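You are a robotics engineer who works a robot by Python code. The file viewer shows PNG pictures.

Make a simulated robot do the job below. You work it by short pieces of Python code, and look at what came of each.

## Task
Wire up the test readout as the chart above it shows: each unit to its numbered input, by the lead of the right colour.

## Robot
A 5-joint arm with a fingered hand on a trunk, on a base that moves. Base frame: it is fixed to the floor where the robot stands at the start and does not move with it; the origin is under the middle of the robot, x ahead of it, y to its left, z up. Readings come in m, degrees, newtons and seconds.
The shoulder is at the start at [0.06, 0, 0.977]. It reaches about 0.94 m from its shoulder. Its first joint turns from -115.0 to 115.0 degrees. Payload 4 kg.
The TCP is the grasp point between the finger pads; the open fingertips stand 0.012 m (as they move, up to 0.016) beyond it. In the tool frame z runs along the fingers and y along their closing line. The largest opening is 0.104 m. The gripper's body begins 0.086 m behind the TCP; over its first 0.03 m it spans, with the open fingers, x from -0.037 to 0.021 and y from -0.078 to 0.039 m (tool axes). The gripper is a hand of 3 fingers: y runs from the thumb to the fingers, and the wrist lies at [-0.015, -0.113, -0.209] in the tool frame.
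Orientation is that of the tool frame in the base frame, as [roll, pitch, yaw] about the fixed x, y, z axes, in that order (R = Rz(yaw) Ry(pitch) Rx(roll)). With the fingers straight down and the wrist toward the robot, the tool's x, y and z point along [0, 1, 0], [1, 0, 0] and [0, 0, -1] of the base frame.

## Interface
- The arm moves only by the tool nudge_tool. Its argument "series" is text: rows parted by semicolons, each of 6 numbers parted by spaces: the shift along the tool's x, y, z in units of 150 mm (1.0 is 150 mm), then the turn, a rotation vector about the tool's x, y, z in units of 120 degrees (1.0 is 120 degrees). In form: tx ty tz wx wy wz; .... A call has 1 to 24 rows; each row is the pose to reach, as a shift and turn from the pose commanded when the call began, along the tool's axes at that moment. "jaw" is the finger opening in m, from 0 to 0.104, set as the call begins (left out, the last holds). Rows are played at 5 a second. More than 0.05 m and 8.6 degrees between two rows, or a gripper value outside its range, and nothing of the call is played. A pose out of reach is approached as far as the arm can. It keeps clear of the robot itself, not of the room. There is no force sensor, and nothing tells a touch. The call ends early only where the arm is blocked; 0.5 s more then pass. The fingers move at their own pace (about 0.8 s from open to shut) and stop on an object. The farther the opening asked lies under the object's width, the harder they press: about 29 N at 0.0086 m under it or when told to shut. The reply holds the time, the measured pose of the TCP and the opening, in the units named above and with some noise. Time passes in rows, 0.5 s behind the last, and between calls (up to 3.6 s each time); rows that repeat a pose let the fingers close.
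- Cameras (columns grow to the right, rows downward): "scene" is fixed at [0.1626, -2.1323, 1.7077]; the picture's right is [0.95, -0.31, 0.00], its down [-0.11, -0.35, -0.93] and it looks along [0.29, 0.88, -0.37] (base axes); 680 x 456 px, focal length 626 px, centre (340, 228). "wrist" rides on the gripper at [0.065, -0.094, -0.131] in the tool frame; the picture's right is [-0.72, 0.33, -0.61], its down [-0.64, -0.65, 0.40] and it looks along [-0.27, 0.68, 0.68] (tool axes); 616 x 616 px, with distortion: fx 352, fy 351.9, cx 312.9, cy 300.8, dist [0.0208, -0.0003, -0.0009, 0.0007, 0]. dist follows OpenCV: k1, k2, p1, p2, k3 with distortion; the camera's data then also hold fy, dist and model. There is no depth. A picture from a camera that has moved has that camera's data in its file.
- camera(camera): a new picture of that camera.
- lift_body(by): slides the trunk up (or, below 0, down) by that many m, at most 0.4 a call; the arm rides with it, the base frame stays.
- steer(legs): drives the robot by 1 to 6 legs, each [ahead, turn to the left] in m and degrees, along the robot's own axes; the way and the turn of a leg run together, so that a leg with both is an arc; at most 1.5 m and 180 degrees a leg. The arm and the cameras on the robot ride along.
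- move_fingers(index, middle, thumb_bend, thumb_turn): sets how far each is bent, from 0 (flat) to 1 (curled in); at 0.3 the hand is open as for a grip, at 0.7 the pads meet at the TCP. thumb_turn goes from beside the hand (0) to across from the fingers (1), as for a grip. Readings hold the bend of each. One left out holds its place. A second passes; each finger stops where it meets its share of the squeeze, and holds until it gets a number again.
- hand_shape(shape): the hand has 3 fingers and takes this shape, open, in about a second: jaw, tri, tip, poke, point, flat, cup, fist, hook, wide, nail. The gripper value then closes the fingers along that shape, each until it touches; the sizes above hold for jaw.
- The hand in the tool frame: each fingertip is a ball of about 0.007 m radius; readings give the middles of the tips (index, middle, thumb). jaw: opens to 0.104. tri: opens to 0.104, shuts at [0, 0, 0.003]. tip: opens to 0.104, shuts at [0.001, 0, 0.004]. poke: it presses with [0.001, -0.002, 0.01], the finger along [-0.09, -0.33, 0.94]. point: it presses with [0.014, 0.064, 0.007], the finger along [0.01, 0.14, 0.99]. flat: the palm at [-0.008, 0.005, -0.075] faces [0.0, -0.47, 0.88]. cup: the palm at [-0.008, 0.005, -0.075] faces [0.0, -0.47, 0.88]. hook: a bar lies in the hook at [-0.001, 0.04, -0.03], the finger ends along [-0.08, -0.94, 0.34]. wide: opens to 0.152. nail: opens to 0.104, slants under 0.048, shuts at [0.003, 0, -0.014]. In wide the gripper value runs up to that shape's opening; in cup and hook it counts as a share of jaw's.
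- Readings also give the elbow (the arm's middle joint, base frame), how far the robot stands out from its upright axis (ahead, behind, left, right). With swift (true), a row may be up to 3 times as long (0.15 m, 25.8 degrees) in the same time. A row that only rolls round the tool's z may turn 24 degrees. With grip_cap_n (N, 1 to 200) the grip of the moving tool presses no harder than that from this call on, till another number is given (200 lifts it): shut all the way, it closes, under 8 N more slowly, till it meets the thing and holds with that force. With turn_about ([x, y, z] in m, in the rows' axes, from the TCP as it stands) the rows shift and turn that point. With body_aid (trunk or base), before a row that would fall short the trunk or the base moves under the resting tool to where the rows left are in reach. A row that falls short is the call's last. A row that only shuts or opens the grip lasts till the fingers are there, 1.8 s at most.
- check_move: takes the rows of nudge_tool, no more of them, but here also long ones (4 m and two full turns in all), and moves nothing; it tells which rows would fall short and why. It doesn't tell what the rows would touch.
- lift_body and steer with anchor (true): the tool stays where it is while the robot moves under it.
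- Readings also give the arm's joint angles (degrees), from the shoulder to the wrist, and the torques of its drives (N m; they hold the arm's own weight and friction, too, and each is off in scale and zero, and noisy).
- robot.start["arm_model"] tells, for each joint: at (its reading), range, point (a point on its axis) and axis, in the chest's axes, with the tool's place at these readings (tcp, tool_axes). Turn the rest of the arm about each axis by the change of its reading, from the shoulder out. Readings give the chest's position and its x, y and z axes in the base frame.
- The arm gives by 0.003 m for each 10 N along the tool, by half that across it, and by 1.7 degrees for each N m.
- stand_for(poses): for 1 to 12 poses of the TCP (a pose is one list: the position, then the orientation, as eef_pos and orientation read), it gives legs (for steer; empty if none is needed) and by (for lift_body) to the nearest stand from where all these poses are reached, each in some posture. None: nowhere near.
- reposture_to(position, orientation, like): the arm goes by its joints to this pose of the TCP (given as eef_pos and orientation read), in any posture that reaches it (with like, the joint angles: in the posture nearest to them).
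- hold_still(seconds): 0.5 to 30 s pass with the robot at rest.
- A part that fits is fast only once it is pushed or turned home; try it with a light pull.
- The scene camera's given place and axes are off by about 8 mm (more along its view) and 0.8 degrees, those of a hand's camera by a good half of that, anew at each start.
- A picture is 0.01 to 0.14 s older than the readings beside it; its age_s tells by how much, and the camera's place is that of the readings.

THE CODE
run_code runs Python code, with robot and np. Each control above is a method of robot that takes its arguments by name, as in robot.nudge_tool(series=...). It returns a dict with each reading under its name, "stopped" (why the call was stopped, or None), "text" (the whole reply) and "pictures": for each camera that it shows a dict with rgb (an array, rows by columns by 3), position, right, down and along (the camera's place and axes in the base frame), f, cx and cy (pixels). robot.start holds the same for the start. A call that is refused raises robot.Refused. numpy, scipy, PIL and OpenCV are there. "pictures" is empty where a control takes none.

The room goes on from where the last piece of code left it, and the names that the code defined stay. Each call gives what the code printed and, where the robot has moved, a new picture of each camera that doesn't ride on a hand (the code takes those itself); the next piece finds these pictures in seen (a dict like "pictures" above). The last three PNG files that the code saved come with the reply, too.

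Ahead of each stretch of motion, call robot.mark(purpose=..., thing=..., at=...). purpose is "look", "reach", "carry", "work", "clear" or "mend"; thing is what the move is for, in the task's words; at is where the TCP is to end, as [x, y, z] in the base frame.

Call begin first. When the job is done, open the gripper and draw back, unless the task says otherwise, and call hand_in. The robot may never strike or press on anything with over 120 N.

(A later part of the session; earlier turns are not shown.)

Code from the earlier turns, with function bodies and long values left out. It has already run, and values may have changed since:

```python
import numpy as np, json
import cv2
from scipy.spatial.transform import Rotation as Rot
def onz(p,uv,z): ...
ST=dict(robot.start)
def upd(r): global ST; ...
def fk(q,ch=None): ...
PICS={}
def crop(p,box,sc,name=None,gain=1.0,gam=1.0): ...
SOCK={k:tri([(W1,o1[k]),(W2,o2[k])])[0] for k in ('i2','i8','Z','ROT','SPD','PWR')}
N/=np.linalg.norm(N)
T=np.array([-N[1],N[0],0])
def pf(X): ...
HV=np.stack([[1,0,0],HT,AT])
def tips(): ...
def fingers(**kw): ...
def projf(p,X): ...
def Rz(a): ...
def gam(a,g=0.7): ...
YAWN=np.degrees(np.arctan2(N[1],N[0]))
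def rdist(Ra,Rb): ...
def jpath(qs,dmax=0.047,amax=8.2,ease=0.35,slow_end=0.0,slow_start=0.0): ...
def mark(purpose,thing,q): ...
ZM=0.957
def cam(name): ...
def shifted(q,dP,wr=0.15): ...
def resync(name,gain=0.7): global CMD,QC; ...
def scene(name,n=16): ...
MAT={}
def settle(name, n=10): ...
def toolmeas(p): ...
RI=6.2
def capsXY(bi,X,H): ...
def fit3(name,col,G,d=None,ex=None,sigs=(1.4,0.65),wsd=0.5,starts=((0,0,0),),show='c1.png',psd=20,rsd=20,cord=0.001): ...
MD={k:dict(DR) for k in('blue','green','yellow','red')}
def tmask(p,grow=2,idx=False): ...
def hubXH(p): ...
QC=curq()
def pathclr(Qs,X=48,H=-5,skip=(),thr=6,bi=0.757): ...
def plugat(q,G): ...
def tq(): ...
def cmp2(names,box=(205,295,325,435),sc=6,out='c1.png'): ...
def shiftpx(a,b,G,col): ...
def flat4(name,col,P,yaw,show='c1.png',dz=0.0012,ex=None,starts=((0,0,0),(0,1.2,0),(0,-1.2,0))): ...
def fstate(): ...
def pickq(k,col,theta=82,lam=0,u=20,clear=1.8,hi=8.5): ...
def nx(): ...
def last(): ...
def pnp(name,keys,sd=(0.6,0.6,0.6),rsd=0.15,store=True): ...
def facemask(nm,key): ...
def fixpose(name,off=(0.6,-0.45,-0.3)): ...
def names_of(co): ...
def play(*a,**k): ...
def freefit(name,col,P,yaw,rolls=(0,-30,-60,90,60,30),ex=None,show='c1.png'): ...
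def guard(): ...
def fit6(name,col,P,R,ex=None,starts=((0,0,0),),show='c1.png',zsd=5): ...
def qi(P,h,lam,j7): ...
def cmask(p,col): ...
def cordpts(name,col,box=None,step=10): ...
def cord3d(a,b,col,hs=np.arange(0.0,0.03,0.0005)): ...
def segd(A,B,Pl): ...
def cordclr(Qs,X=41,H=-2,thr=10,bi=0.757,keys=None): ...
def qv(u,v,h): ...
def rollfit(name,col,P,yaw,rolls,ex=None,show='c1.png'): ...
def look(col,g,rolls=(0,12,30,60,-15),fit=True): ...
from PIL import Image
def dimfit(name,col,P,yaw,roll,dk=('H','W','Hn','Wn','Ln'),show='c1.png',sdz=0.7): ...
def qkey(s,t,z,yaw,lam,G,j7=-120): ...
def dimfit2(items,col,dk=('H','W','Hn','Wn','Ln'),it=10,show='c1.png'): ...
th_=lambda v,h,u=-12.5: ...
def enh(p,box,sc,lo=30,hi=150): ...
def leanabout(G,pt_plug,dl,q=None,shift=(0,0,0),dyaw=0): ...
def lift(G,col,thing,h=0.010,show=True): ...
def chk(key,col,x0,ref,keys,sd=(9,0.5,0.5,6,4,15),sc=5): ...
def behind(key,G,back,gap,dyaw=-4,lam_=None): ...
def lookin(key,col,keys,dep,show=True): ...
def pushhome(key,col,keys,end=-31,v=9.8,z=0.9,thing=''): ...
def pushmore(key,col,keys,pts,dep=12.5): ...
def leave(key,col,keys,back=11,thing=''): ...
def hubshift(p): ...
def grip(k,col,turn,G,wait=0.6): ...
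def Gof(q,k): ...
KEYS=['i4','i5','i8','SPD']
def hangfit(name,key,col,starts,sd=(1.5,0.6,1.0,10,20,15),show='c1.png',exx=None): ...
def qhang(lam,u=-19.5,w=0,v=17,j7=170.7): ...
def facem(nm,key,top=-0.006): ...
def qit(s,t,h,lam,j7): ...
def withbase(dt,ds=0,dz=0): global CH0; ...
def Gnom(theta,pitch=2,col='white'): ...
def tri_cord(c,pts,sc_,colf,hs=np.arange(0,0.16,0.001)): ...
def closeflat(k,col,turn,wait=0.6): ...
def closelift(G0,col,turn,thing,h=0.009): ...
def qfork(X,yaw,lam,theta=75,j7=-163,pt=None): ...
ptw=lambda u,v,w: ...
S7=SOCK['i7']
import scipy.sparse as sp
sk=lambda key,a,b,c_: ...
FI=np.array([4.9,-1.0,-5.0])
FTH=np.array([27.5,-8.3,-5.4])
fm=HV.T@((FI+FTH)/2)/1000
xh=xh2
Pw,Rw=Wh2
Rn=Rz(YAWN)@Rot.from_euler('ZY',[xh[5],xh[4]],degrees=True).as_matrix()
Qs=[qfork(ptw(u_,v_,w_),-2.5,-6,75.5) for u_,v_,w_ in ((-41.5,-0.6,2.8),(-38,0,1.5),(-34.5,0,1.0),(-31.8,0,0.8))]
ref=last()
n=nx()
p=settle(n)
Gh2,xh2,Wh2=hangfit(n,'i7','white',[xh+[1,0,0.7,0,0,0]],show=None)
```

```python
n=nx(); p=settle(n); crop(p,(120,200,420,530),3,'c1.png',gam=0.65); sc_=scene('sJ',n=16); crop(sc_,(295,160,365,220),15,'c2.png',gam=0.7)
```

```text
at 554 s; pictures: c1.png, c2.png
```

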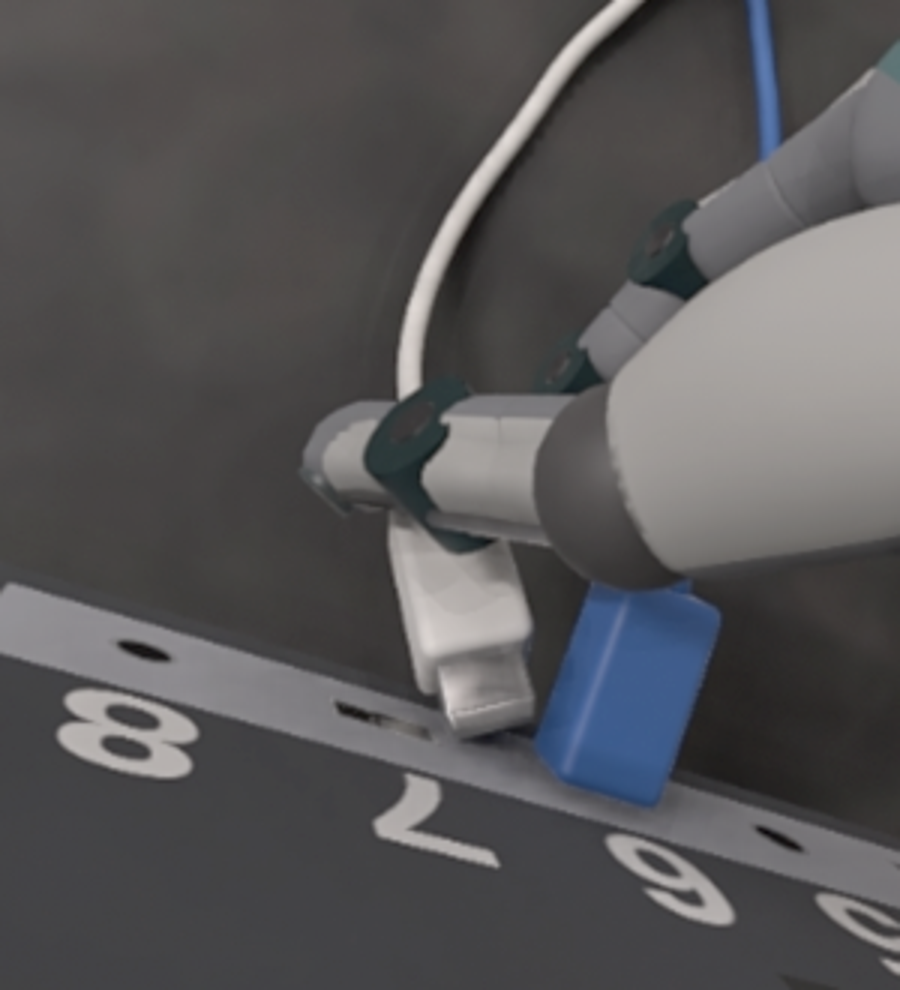

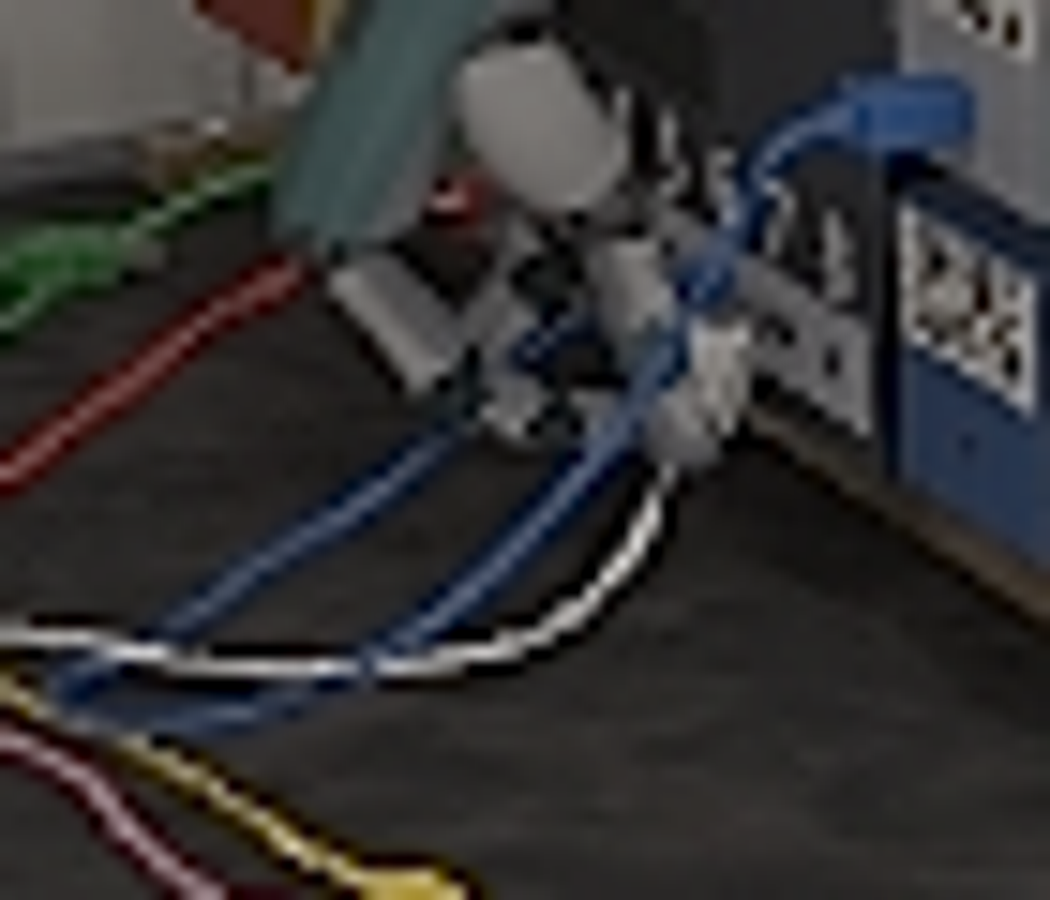

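```python
n=last(); resync(n); f0=(pf(fk(QC)[0]+fk(QC)[1]@fm)-pf(S7))*1000; print(f0.round(1))
qs=[QC,qfork(sk('i7',-43,-8,-27),-3,-5,76),qfork(sk('i7',-58,-20,-42),-4,-2,77),qfork(sk('i7',-74,-24,-58),-4,0,77)]
Qs=jpath(qs,dmax=0.011,slow_start=0.005,slow_end=0.005); print(len(Qs),pathclr(Qs,28,-8,skip=('whiteR',),thr=6),cordclr(Qs,28,-8,thr=6))
ref=n; mark('mend','white lead, plug set down for a new grip',Qs[-1]); play(Qs); n=nx(); p=settle(n); print(fstate(),hubXH(p),tq()); crop(p,(100,180,440,560),2.5,'c1.png',gam=0.65)
```

```text
[-35.2   2.6 -22.2]
8 [(-8.1, 'mid2', 'boot i6', 0), (3.4, 'th1', 'mat', 7), (5.4, 'idx1', 'mat', 7)] [(-9.0, 'mid3', 'blue i6', 1), (-8.3, 'mid2', 'blue i6', 1), (5.3, 'idx2', 'blue i6', 0), (5.5, 'idx3', 'blue i6', 0)]
t 556.4 rows 8 stopped None | err mm [0.  0.1 0.2] deg [-0.03  0.31 -0.08] | q [   2.3   50.6   86.6   43.1 -165. ] gap 0.0091
settled after 3
([0.75, 1.0, 0.7, 0.83], [[4.9, -0.8, -5.0], [27.5, -9.6, -5.0]]) [28.7 -8.3] [  0.51 -22.2   -6.27  -0.18  -0.14]
at 556 s; pictures: scene, c1.png
```

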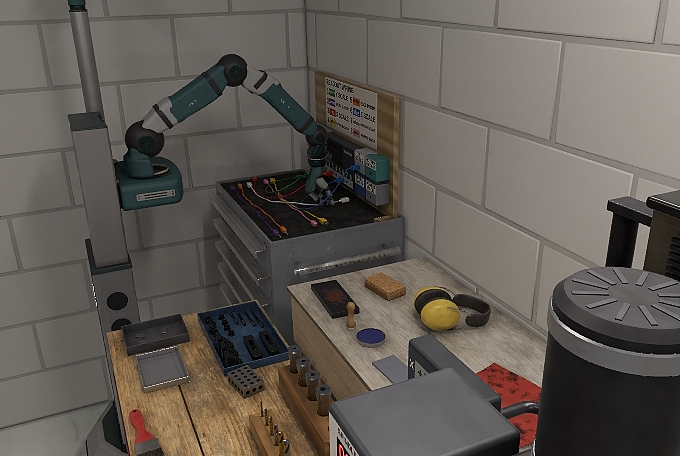

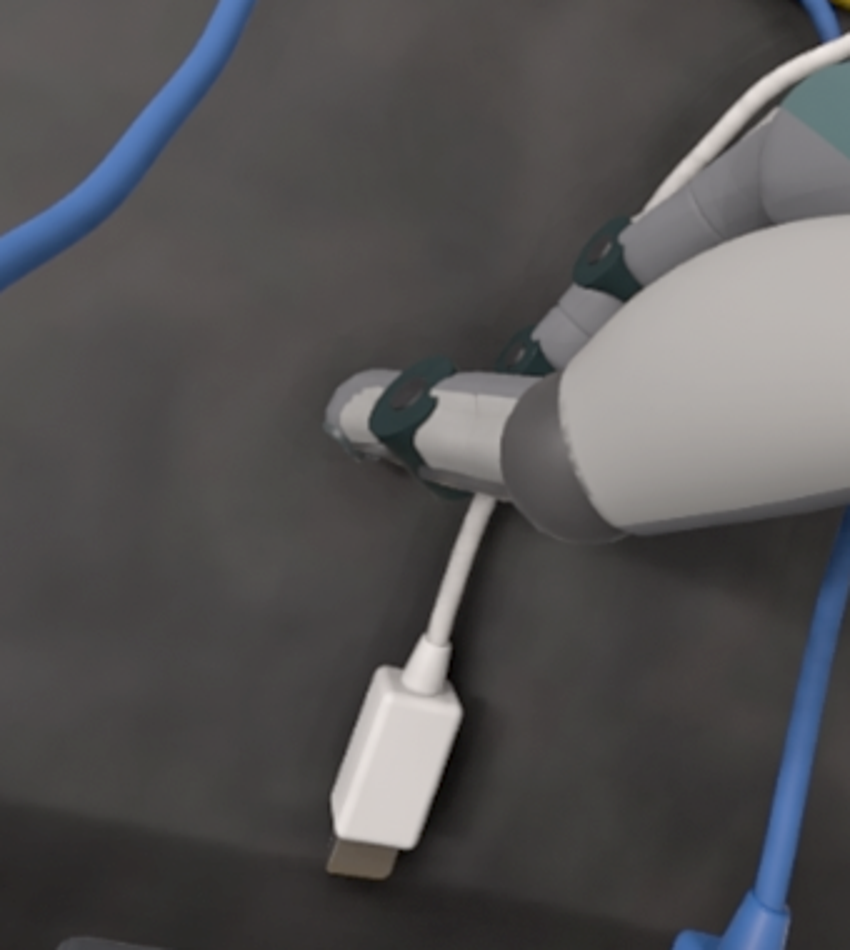

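```python
n=last(); c=cam(n); px=lambda a,b:(100+a/2.5,180+b/2.5); a=onz(c,px(376,842),ZM+0.012); b=onz(c,px(425,700),ZM+0.012); y0=np.degrees(np.arctan2(*(a-b)[[1,0]]))
G,MAT['whiteR']=flat4(n,'white',np.array([a[0],a[1],ZM+0.0072]),y0,show='c2.png')
for uv in [(440,635),(460,560),(487,498),(645,210),(750,100)]: print(pf(onz(c,px(*uv),ZM+0.004)).round(4))
P_,R_=toolmeas(PICS[n]); print([pf(P_+R_@t_).round(4) for t_ in tips()[[0,2]]])
for lam_ in (0,4,8):
    q=pickq('whiteR','white',76,lam_,22,0.8,9); print(lam_,q.round(1),[a for a in pathclr([q],43,-8,thr=9) if 'white' not in a[2]],cordclr([q],43,-8,thr=3))
```

```text
flat [ 0.0019 -0.2244] yaw 4.1 moved [ 0.1 -0.2] -0.0 rms 8.8
theta 68.8 nose down -0.3 left side down 0.0 front XHD [-25.  -70.9  -0.5] index [-76.1  -2.5   4.9] thumb [-76.1 -26.7   4.8]
[-0.035  -0.2256  0.9639]
[-0.0501 -0.2278  0.9639]
[-0.0633 -0.2277  0.9639]
[-0.1292 -0.2206  0.9639]
[-0.16   -0.2085  0.9639]
[array([-0.0738, -0.2324,  0.972 ]), array([-0.0721, -0.2566,  0.9719])]
0 [   0.3   57.9   72.4   49.7 -170.2] [(2.2, 'idx1', 'mat', 0), (3.5, 'idx2', 'mat', 0), (4.4, 'th1', 'mat', 0), (6.2, 'th3', 'in i6', 0), (8.8, 'mid3', 'mat', 0)] [(-6.7, 'palmM', 'blue i6', 0), (-5.8, 'mid3', 'blue i6', 0)]
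4 [   0.3   55.8   77.3   42.9 -170.2] [(2.2, 'idx1', 'mat', 0), (2.4, 'idx2', 'mat', 0), (4.5, 'th1', 'mat', 0), (6.5, 'mid3', 'mat', 0), (7.3, 'mid2', 'mat', 0), (7.7, 'idx3', 'mat', 0), (7.8, 'th3', 'in i6', 0)] [(-10.0, 'palmM', 'blue i6', 0), (-6.7, 'mid3', 'blue i6', 0)]
8 [   0.3   54.    81.9   36.2 -170.3] [(1.3, 'idx2', 'mat', 0), (2.2, 'idx1', 'mat', 0), (4.1, 'mid3', 'mat', 0), (4.4, 'th1', 'mat', 0), (4.8, 'idx3', 'mat', 0), (4.9, 'mid2', 'mat', 0), (8.4, 'th3', 'boot i6', 0)] [(-12.6, 'palmM', 'blue i6', 0), (-7.3, 'mid3', 'blue i6', 0)]
at 556 s; pictures: c2.png
```

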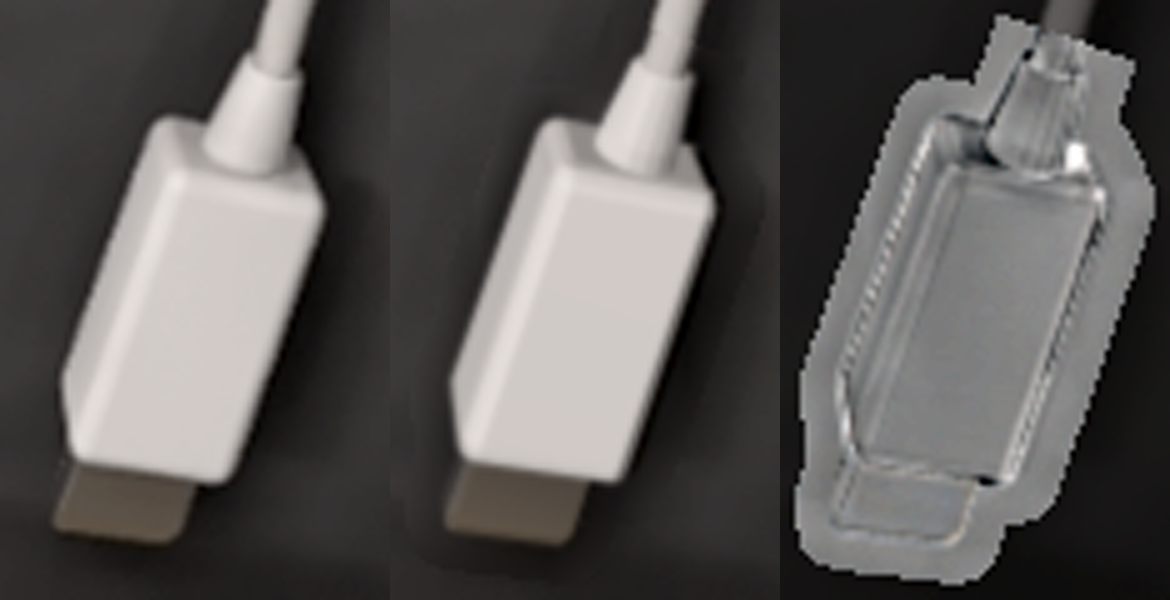

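```python
fingers(thumb_bend=0.702,thumb_turn=0.675); resync(last()); qg=pickq('whiteR','white',76,1,21.5,0.8,8.9)
qs=[QC,qit(-.060,-.224,.022,0,-168),shifted(qg,-0.012*N+[0,0,0.014]),shifted(qg,[0,0,0.010])]; Qs=jpath(qs,dmax=0.014,slow_start=0.006,slow_end=0.006); print(len(Qs),pathclr(Qs,41,-7,thr=4),cordclr(Qs,41,-7,thr=3))
mark('reach','white lead, plug for input 7',qg); play(Qs); n=nx(); p=settle(n); print(fstate(),hubXH(p),tq()); G,m=flat4(n,'white',*MAT['whiteR'],show='c2.png'); crop(p,(120,200,480,560),2.5,'c1.png',gam=0.65)
```

```text
bend [0.75, 1.0, 0.71, 0.74] stopped None gap 0.02 
 tips tool [[4.9, -3.7, -3.5], [-10.4, -7.2, -58.3], [39.7, -10.6, -1.9]] 
 XHD [[4.9, -0.8, -5.0], [-10.4, 29.3, -50.9], [39.7, -7.3, -7.9]]
7 [(2.6, 'idx1', 'whiteR', 6)] [(-10.1, 'mid3', 'blue i6', 3), (-1.3, 'mid2', 'blue i6', 3), (0.7, 'palmM', 'blue i6', 6)]
t 559.1 rows 7 stopped None | err mm [-1.4 -0.2  0.1] deg [ 0.07 -0.21  0.25] | q [   0.3   56.    74.5   48.3 -170.5] gap 0.02
settled after 2
([0.75, 1.0, 0.73, 0.75], [[4.9, -0.8, -5.0], [39.7, -7.3, -7.9]]) [40.7 -6.1] [  0.96 -25.08  -8.24  -1.01  -0.23]
flat [ 0.0024 -0.2278] yaw 2.7 moved [ 0.3 -3.4] -1.4 rms 15.3
theta 77.7 nose down 1.2 left side down 0.0 front XHD [ 19.1 -28.2   6.8] index [-23.9  19.7  11.3] thumb [-25.1 -15.7  14.2]
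at 559 s; pictures: scene, c2.png, c1.png
```

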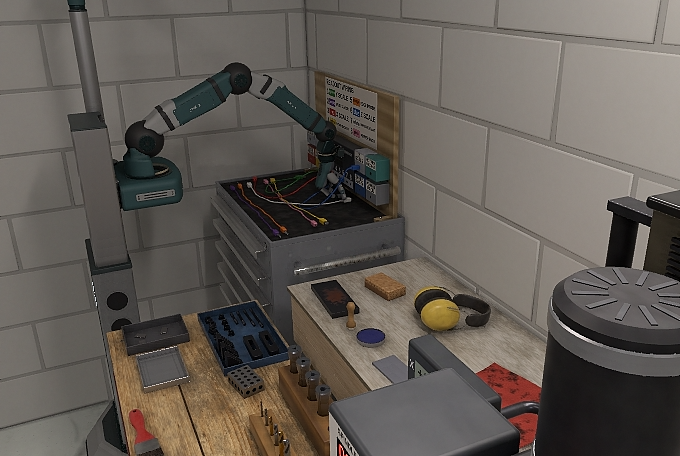

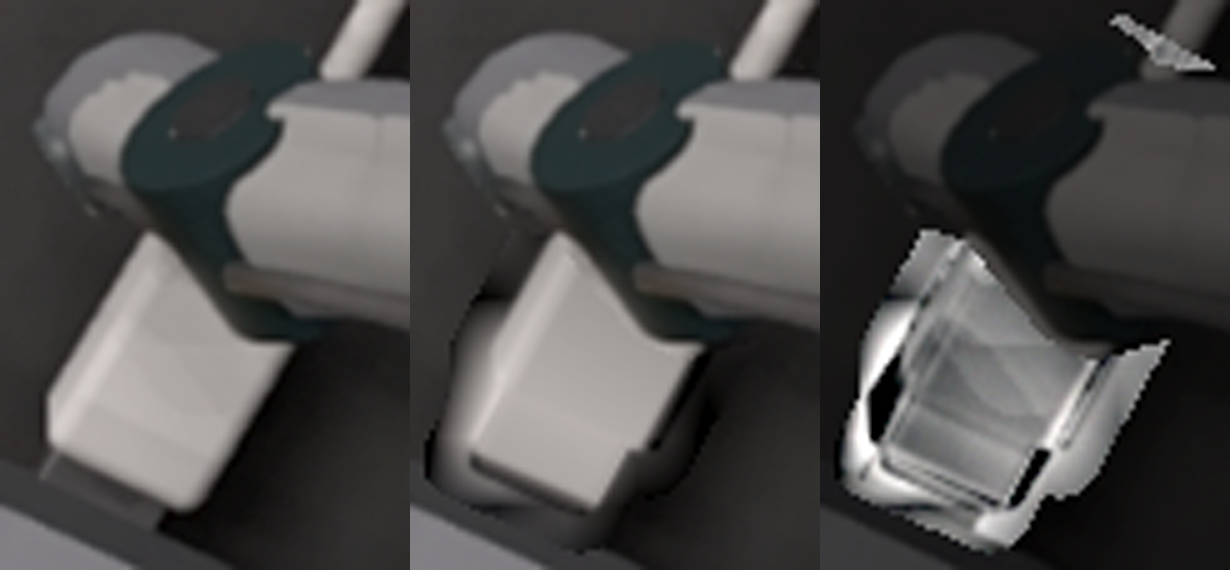

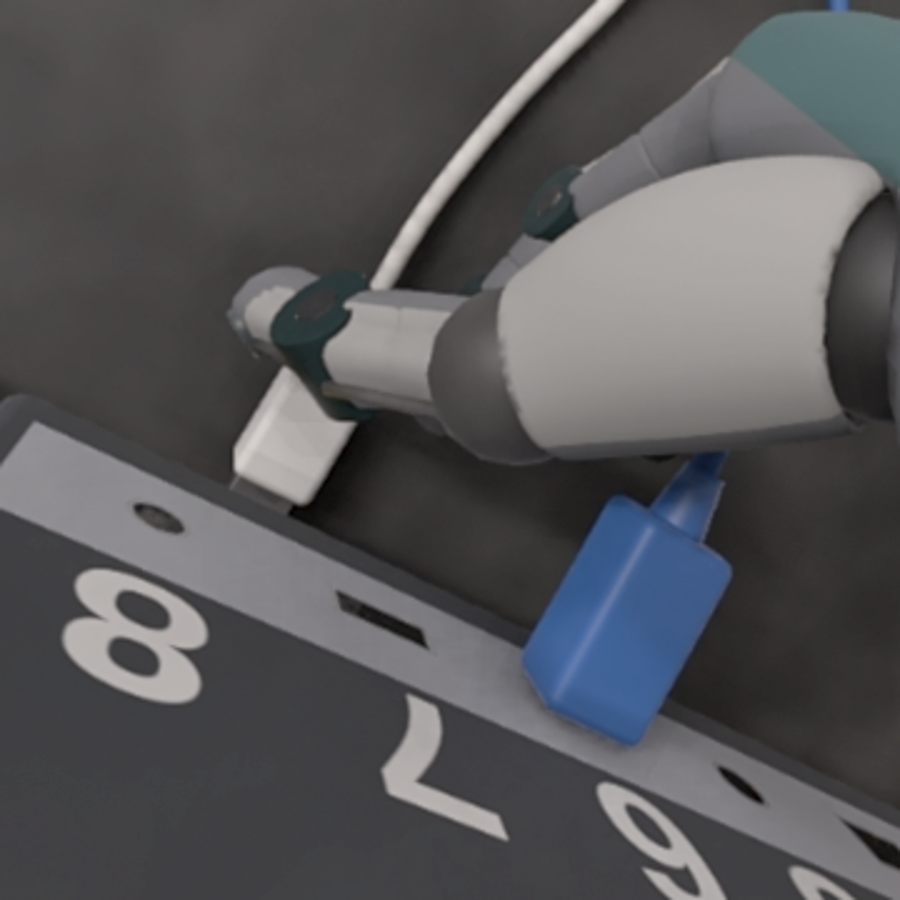

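```python
n=last(); c=cam(n); px=lambda a,b:(120+a/2.5,200+b/2.5); a=onz(c,px(272,484),ZM+0.012); b=onz(c,px(382,282),ZM+0.006); y0=np.degrees(np.arctan2(*(a-b)[[1,0]])); print(pf(a),y0-YAWN)
ex=tmask(PICS[n],2)|facem(n,'i7',-0.0135); G,m=flat4(n,'white',np.array([a[0],a[1],ZM+0.0072]),y0,show='c2.png',ex=ex)
sc_=scene('sK',n=24); box=(295,150,365,215); a=np.array(crop(sc_,box,15,gam=0.7)).copy(); P_,R_=toolmeas(PICS[n])
for nm,A,B,r in capsXY(0.757,40,-7):
    if nm[:3] in('mid','th2','th3','pal'):
        X_=np.array([P_+R_@HV.T@np.array(v)/1000 for v in (A,B)]); uv=(projf(sc_,X_)+0.5-box[:2])*15; cv2.line(a,tuple(uv[0].astype(int).tolist()),tuple(uv[1].astype(int).tolist()),(255,0,255),1); print(nm,[((pf(x)-pf(SOCK['i6']))*1000).round(0).tolist() for x in X_],r)
Image.fromarray(a).save('c1.png')
```

```text
[ 0.0077 -0.2284  0.9719] 0.7922691460430027
flat [ 0.0087 -0.2282] yaw 0.2 moved [1.  0.2] -0.6 rms 12.4
theta 80.2 nose down 1.2 left side down 0.1 front XHD [ 18.5 -34.5   6.9] index [-31.   19.1  11.3] thumb [-30.7 -16.3  14.2]
th2 [[-27.0, -48.0, -29.0], [-28.0, -32.0, 12.0]] 9.8
th3 [[-28.0, -32.0, 12.0], [-50.0, -14.0, 43.0]] 15
mid2 [[-36.0, 1.0, -24.0], [-55.0, 8.0, -42.0]] 9
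mid3 [[-55.0, 8.0, -42.0], [-94.0, 16.0, -9.0]] 9.8
palmI [[-94.0, -13.0, -6.0], [-60.0, -12.0, 58.0]] 14
palmM [[-94.0, 16.0, -6.0], [-59.0, 14.0, 58.0]] 15
at 559 s; pictures: c2.png, c1.png
```

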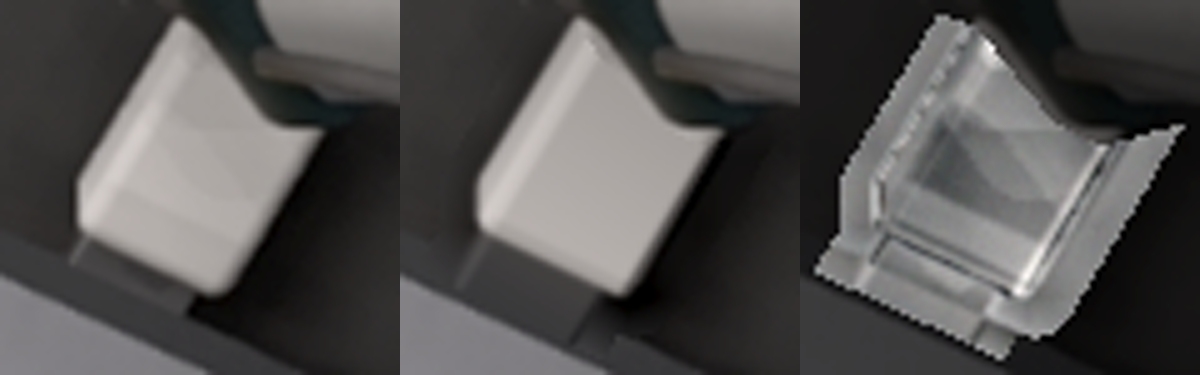

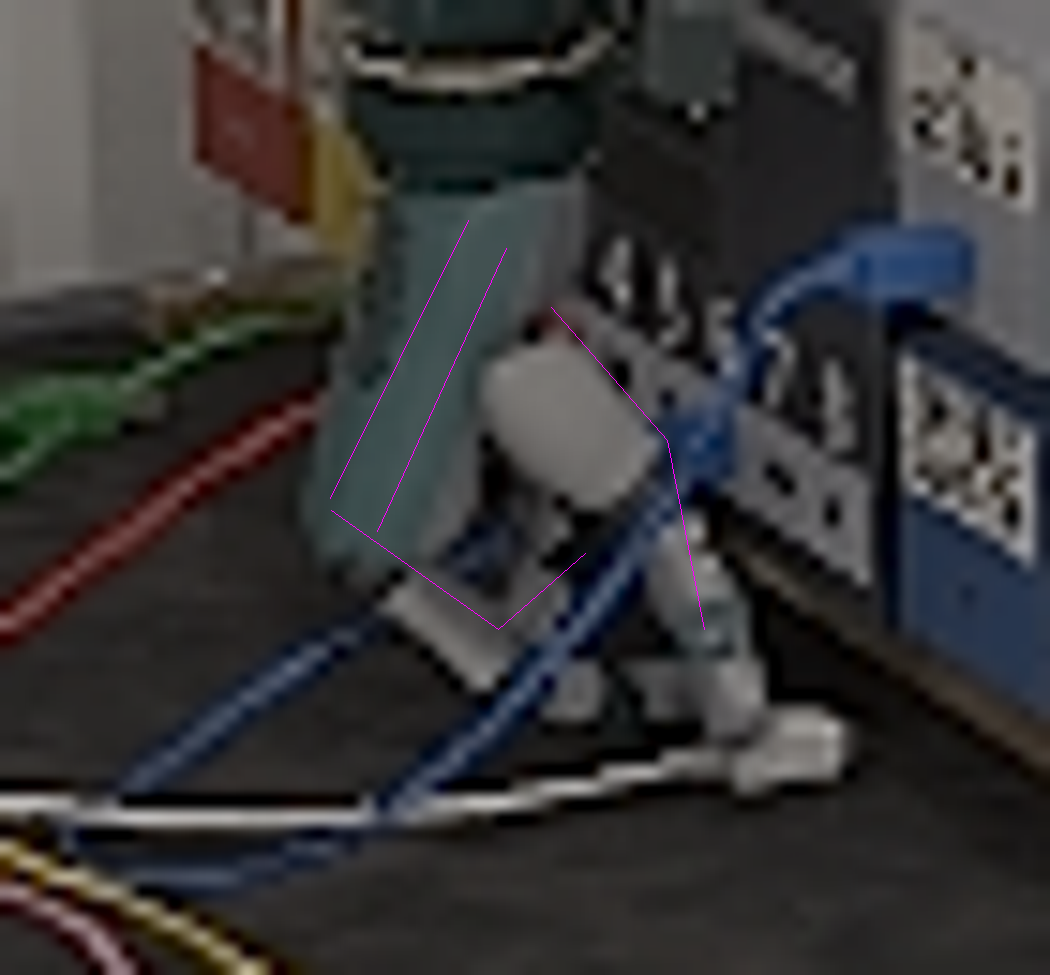

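```python
MAT['whiteR']=m; resync(last())
def bootq(k,col,theta,lam,u=-37.0,v=10.8,hi=8.9): return pickq(k,col,theta,lam,-u,v-RI-MD[col]['W']*500,hi)
qg=bootq('whiteR','white',75,1); print(RI,qg.round(1),pathclr([qg],42,-8,thr=4))
mark('reach','white lead, plug for input 7',qg); play([shifted(QC,-0.004*N-0.002*T),shifted(qg,[0,0,0.007]),shifted(qg,[0,0,0.002]),qg],cap=9); n=nx(); p=settle(n); print(fstate(),hubXH(p),tq())
G0,m=flat4(n,'white',*m,show='c2.png',ex=tmask(p,2)|facem(n,'i7',-0.0135)); crop(p,(150,250,400,500),3.5,'c1.png',gam=0.65)
```

```text
6.2 [   0.7   56.6   75.2   47.2 -165.7] [(-0.4, 'idx1', 'whiteR.boot', 0), (2.0, 'idx1', 'whiteR', 0), (2.1, 'idx1', 'mat', 0), (3.2, 'idx2', 'mat', 0), (4.0, 'th1', 'mat', 0)]
t 560.4 rows 4 stopped None | err mm [0.9 0.1 0.9] deg [-0.03 -0.11  0.16] | q [   0.7   56.6   75.1   47.2 -165.9] gap 0.02
settled after 7
([0.75, 1.0, 0.73, 0.75], [[4.9, -0.8, -5.0], [39.7, -7.3, -7.9]]) [40.8 -6.1] [  1.04 -23.35  -6.52  -0.27  -0.2 ]
flat [ 0.0084 -0.2283] yaw 0.1 moved [-0.3 -0.1] -0.1 rms 9.8
theta 75.2 nose down 1.1 left side down -0.0 front XHD [  6.6 -38.6  -2.7] index [-36.1  11.3   1.6] thumb [-38.8 -24.    4.4]
at 560 s; pictures: scene, c2.png, c1.png
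```

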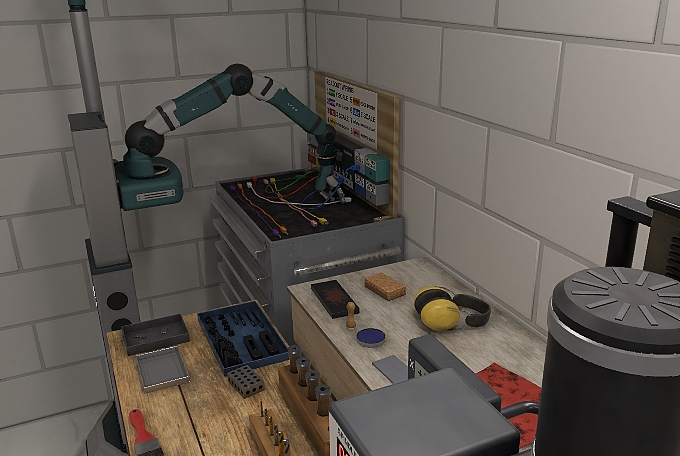

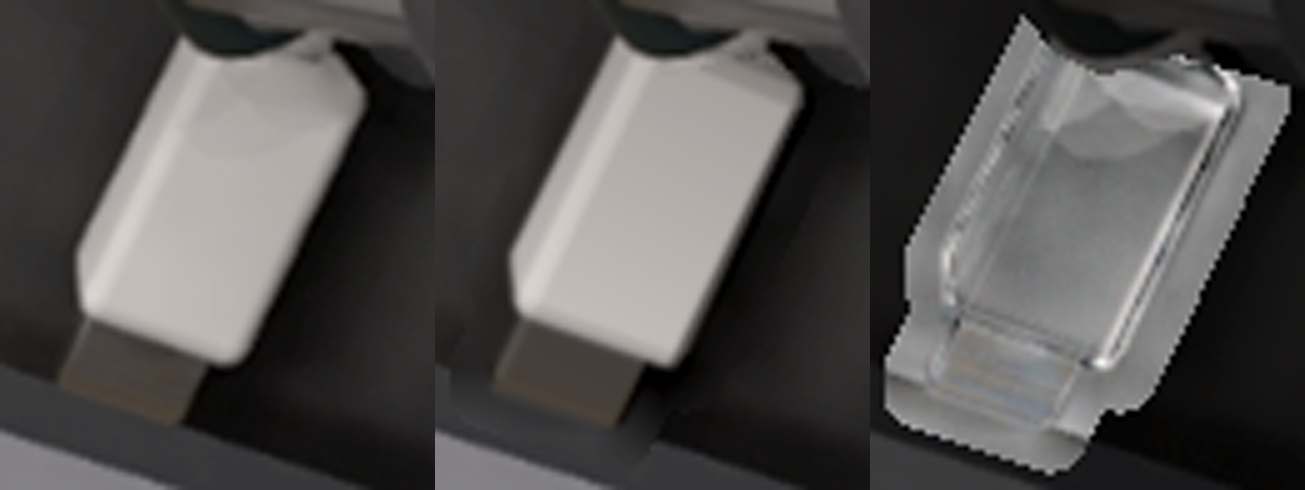

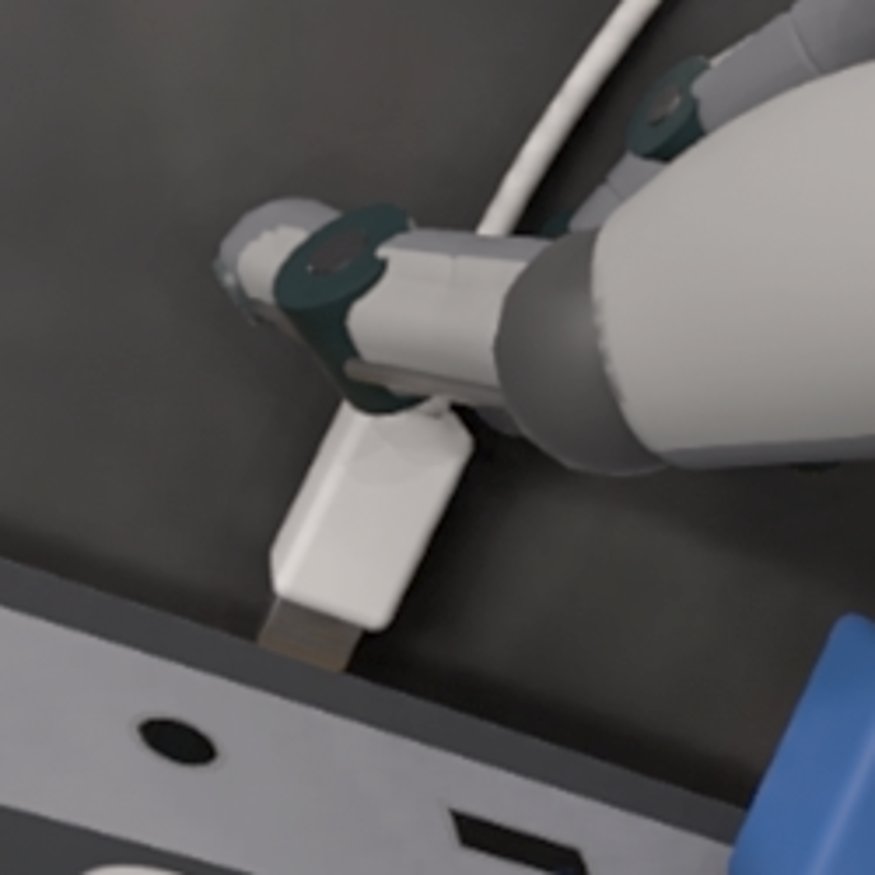

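```python
MAT['whiteR']=m; play([shifted(QC,0.0017*N-0.0012*T+[0,0,-0.0002])]); ref=last(); fingers(thumb_turn=0.85); upd(robot.hold_still(seconds=0.5)); n=nx(); p=settle(n); print(fstate(),hubXH(p),tq(),ST['finger_gap'])
Gf,mm_=flat4(n,'white',*m,show='c2.png',ex=tmask(p,2)|facem(n,'i7',-0.0135)); cmp2([ref,n],box=(195,290,345,460),sc=4)
```

```text
t 560.9 rows 1 stopped None | err mm [1.1 0.1 0.7] deg [-0.03 -0.11  0.16] | q [   0.8   56.9   74.4   47.6 -166. ] gap 0.0199
bend [0.75, 1.0, 0.7, 0.89] stopped None gap 0.0035 
 tips tool [[4.5, -4.0, -4.4], [-10.4, -7.2, -58.3], [21.8, -10.7, 2.6]] 
 XHD [[4.5, -0.5, -5.9], [-10.4, 29.3, -50.9], [21.8, -10.1, -4.4]]
settled after 2
([0.75, 1.0, 0.69, 0.89], [[5.2, -1.9, -4.7], [21.8, -8.9, -4.2]]) [ 22.8 -10.2] [  1.21 -23.71  -6.34  -0.42  -0.18] 0.0033
flat [ 0.0116 -0.221 ] yaw 8.6 moved [3.2 7.3] 8.6 rms 11.4
theta 66.6 nose down 1.1 left side down -0.2 front XHD [ -1.6 -38.5  -3. ] index [-36.3   8.3   1. ] thumb [-36.5  -9.7   0.6]
at 563 s; pictures: scene, c2.png, c1.png
```

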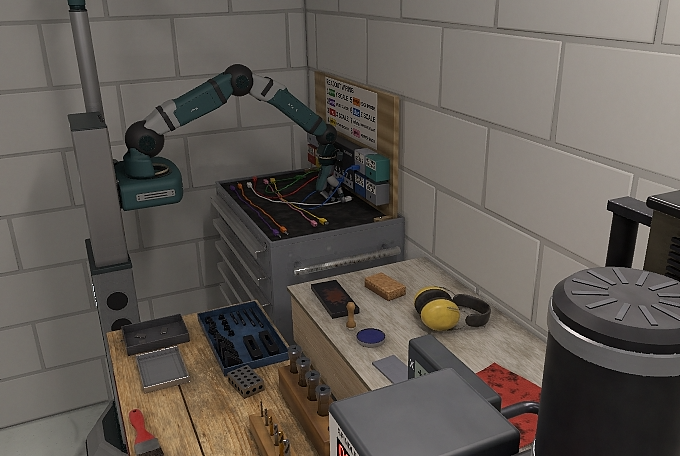

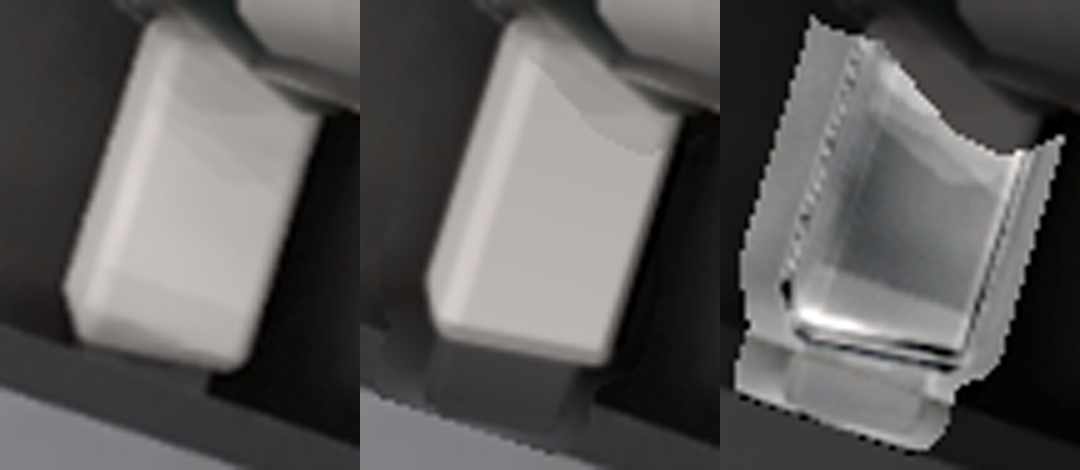

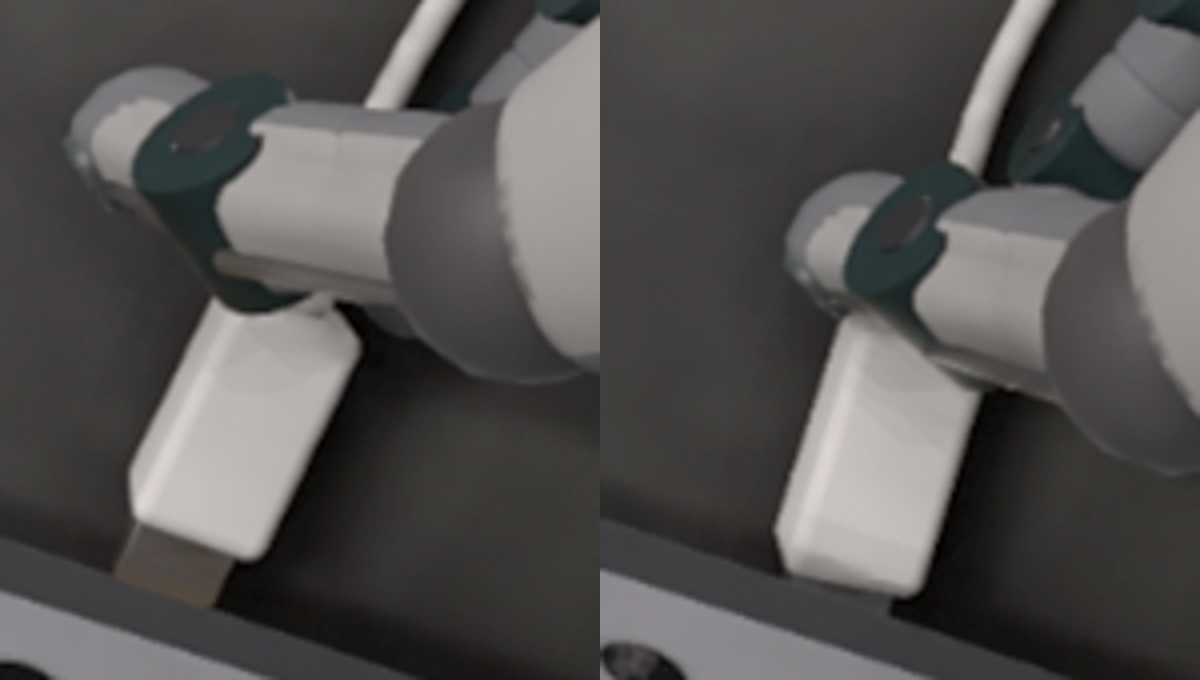

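```python
G=Gf; ref=last(); resync(ref); a0=plugat(QC,G); print(a0)
qs=[QC,qkey(-.008,-.226,ZM+.0085,6,1,G,-165),qkey(-.028,-.238,ZM+.012,2,1,G,-160),qkey(-.036,-.246,ZM+.019,0,1,G,-158)]; Qs=jpath(qs,dmax=0.012,slow_start=0.005,slow_end=0.005); print(len(Qs),Qs[-1].round(1),cordclr(Qs,22,-9,thr=3))
mark('carry','white lead, plug for input 7',Qs[-1]); play(Qs); n=nx(); p=settle(n); print(fstate(),hubXH(p),tq(),shiftpx(ref,n,G,'white'))
G1=fit3(n,'white',G,starts=((0,0,0),(0,8,0),(8,0,0)),show='c2.png',wsd=4); cmp2([ref,n],box=(195,290,345,460),sc=4)
```

```text
(array([ 0.0115, -0.2212,  0.967 ]), array([8.6, 0. , 0. ]))
7 [   2.4   49.7   86.9   42.4 -158.8] [(-11.0, 'mid3', 'blue i6', 1), (-7.7, 'palmM', 'blue i6', 0)]
t 564.3 rows 7 stopped None | err mm [ 0.6 -0.8  0.1] deg [-0.02 -0.18  0.13] | q [   2.4   49.6   87.1   42.2 -159. ] gap 0.0017
settled after 3
([0.75, 1.0, 0.7, 0.9], [[5.5, -0.1, -5.1], [19.7, -10.7, -3.7]]) [ 20.6 -10.7] [  1.24 -21.58  -6.63  -0.19  -0.2 ] [None, [-1.8, -13.5]]
fit3 [-4.1  1.1  4.5 24.9  5.7  6.4] sd [0.2 0.1 0.4 0.2 0.6 0.2] rms 12.63 [(np.float64(12.64), [24.7, 5.3, 6.3]), (np.float64(12.64), [24.6, 6.4, 6.7])]
theta 60.2 nose down 6.7 left side down -25.1 front XHD [ -2.7 -33.4  -5.7] index [-32.7   6.6  -8.1] thumb [-30.4  -9.8  -1.6]
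at 564 s; pictures: scene, c2.png, c1.png
```

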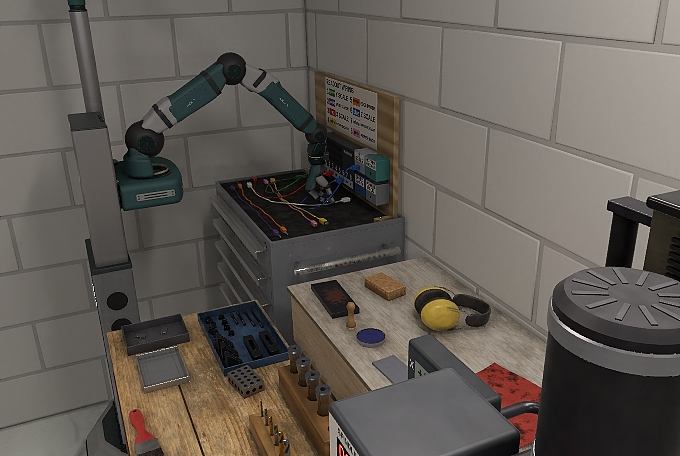

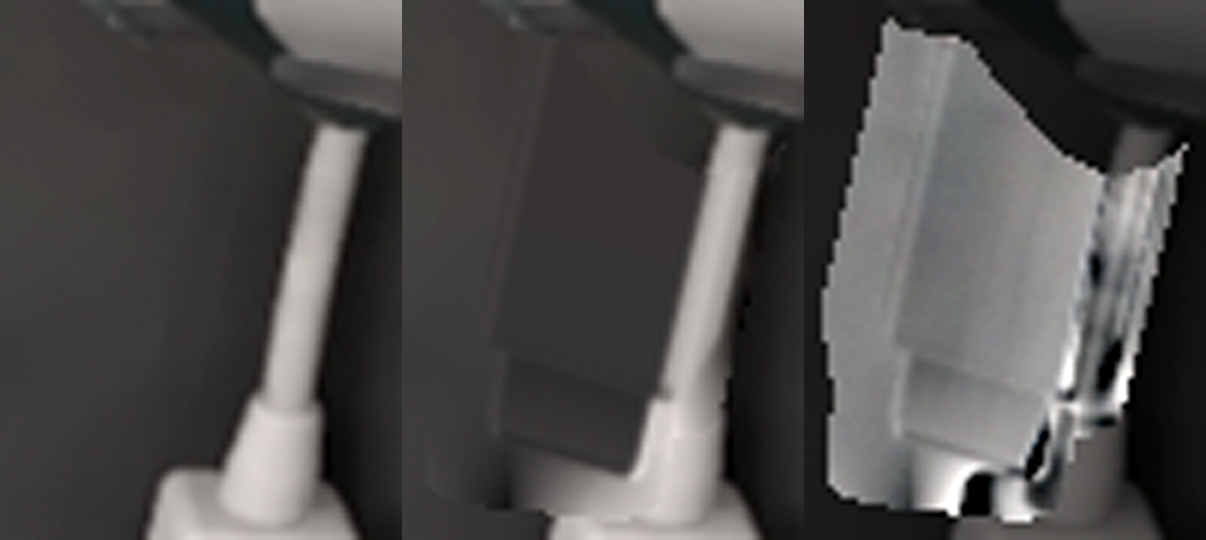

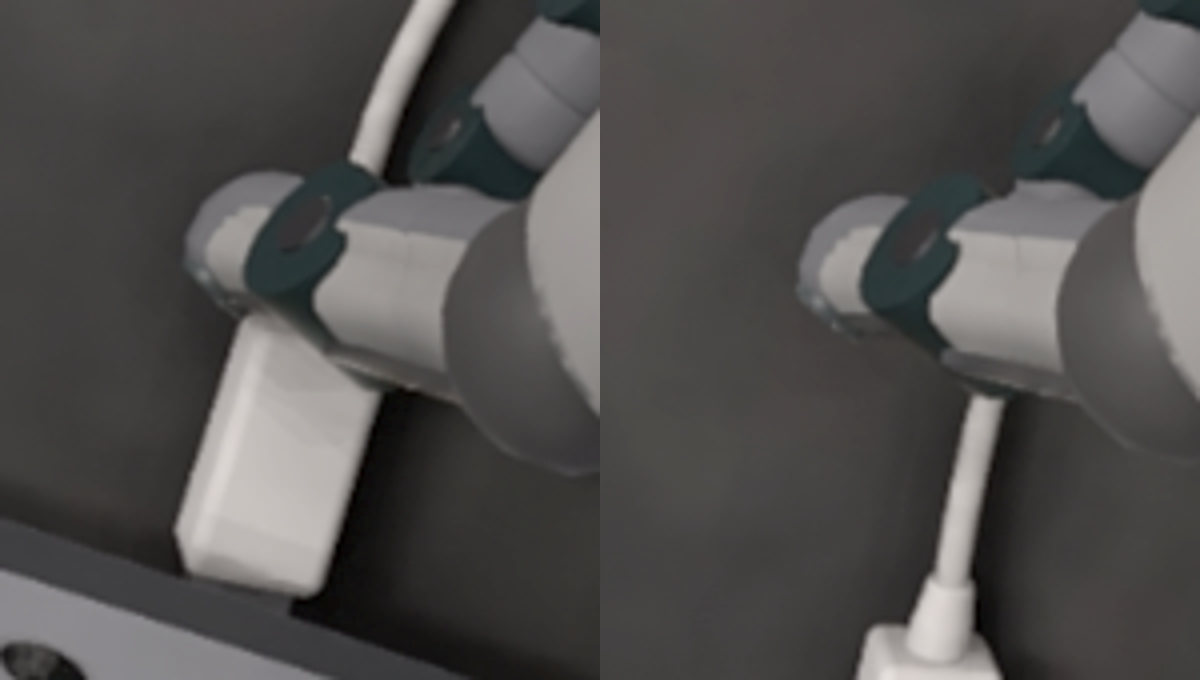

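```python
n=last(); c=cam(n); Image.fromarray(gam(PICS[n]['rgb'],0.7)).save('c1.png'); G,m=flat4(n,'white',*mm_,show='c2.png')
```

```text
flat [ 0.0063 -0.2249] yaw 5.9 moved [-5.8 -3.1] -2.7 rms 9.3
theta 60.8 nose down 1.2 left side down -0.2 front XHD [-37.1 -68.2   9.8] index [-80.6  -3.9  13.2] thumb [-78.1 -21.5  12. ]
at 564 s; pictures: c1.png, c2.png
```

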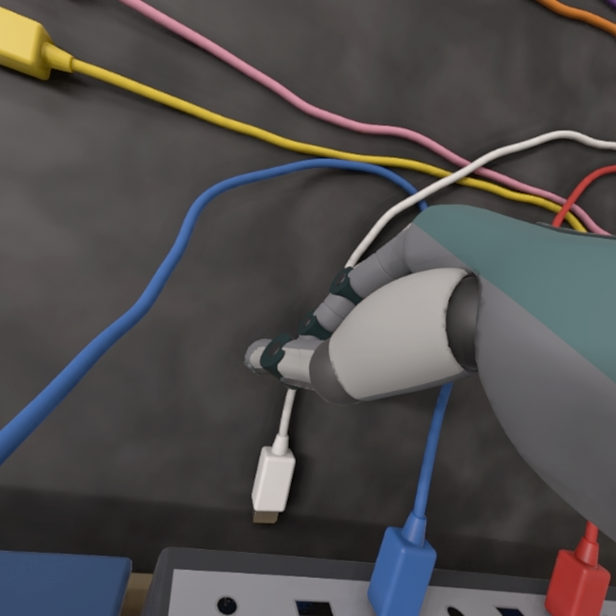

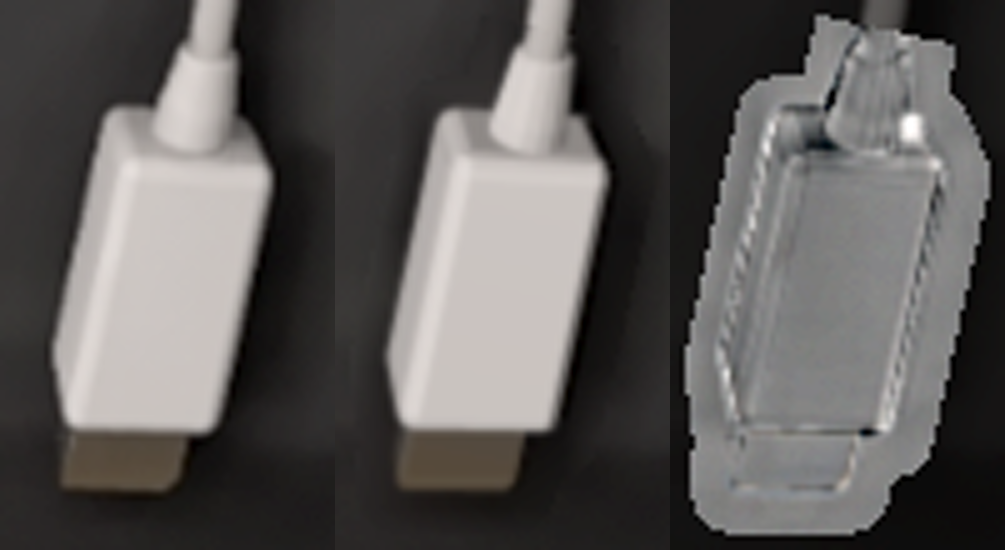

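```python
MAT['whiteR']=m; resync(last()); qg=bootq('whiteR','white',71,0,u=-35.0,v=10.2,hi=8.5); print(qg.round(1))
mark('mend','white lead, plug drawn back from under the readout',qg)
q1=qit(-.066,-.2225,.019,0,qg[4]); play([qit(-.072,-.229,.0205,0.5,-161),q1],cap=200); fingers(thumb_bend=0.70,thumb_turn=0.735)
Qs=jpath([QC,shifted(qg,-0.012*N+[0,0,0.006]),shifted(qg,-0.003*N+[0,0,0.001]),qg],dmax=0.013,slow_end=0.005); print(pathclr(Qs,33,-8,thr=3)); play(Qs)
n=nx(); p=settle(n); print(fstate(),hubXH(p),tq()); G0,m=flat4(n,'white',*m,show=None,ex=tmask(p,2)|facem(n,'i7',-0.0135)); crop(p,(150,250,400,500),3.5,'c1.png',gam=0.65)
```

```text
[   0.9   56.9   74.6   48.5 -167.6]
t 565.2 rows 2 stopped None | err mm [-0.4 -1.2  0. ] deg [-0.05  0.16 -0.31] | q [   1.4   50.6   85.3   44.3 -167.5] gap 0.0017
bend [0.75, 1.0, 0.7, 0.8] stopped None gap 0.0132 
 tips tool [[5.5, -3.1, -4.0], [-10.4, -7.2, -58.3], [33.4, -9.7, -0.2]] 
 XHD [[5.5, -0.1, -5.1], [-10.4, 29.3, -50.9], [33.4, -7.6, -6.0]]
[(-1.0, 'idx1', 'whiteR.boot', 4), (-0.1, 'idx1', 'whiteR', 4), (0.9, 'th1', 'mat', 4), (1.7, 'idx1', 'mat', 4)]
t 567.6 rows 5 stopped None | err mm [ 0.4 -1.4  0.2] deg [ 0.    0.2  -0.15] | q [   1.    57.    74.2   49.  -167.6] gap 0.0133
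([0.75, 1.0, 0.71, 0.79], [[5.5, -0.1, -5.1], [33.4, -7.6, -6.0]]) [33.5 -6.6] [  1.12 -23.68  -6.5   -0.35  -0.18]
flat [ 0.0059 -0.2253] yaw 5.5 moved [-0.5 -0.3] -0.4 rms 10.2
theta 71.3 nose down -0.2 left side down 0.1 front XHD [  2.8 -36.6  -4.3] index [-35.5   9.2   0.9] thumb [-37.3 -19.7   1.8]
at 568 s; pictures: scene, c1.png
```

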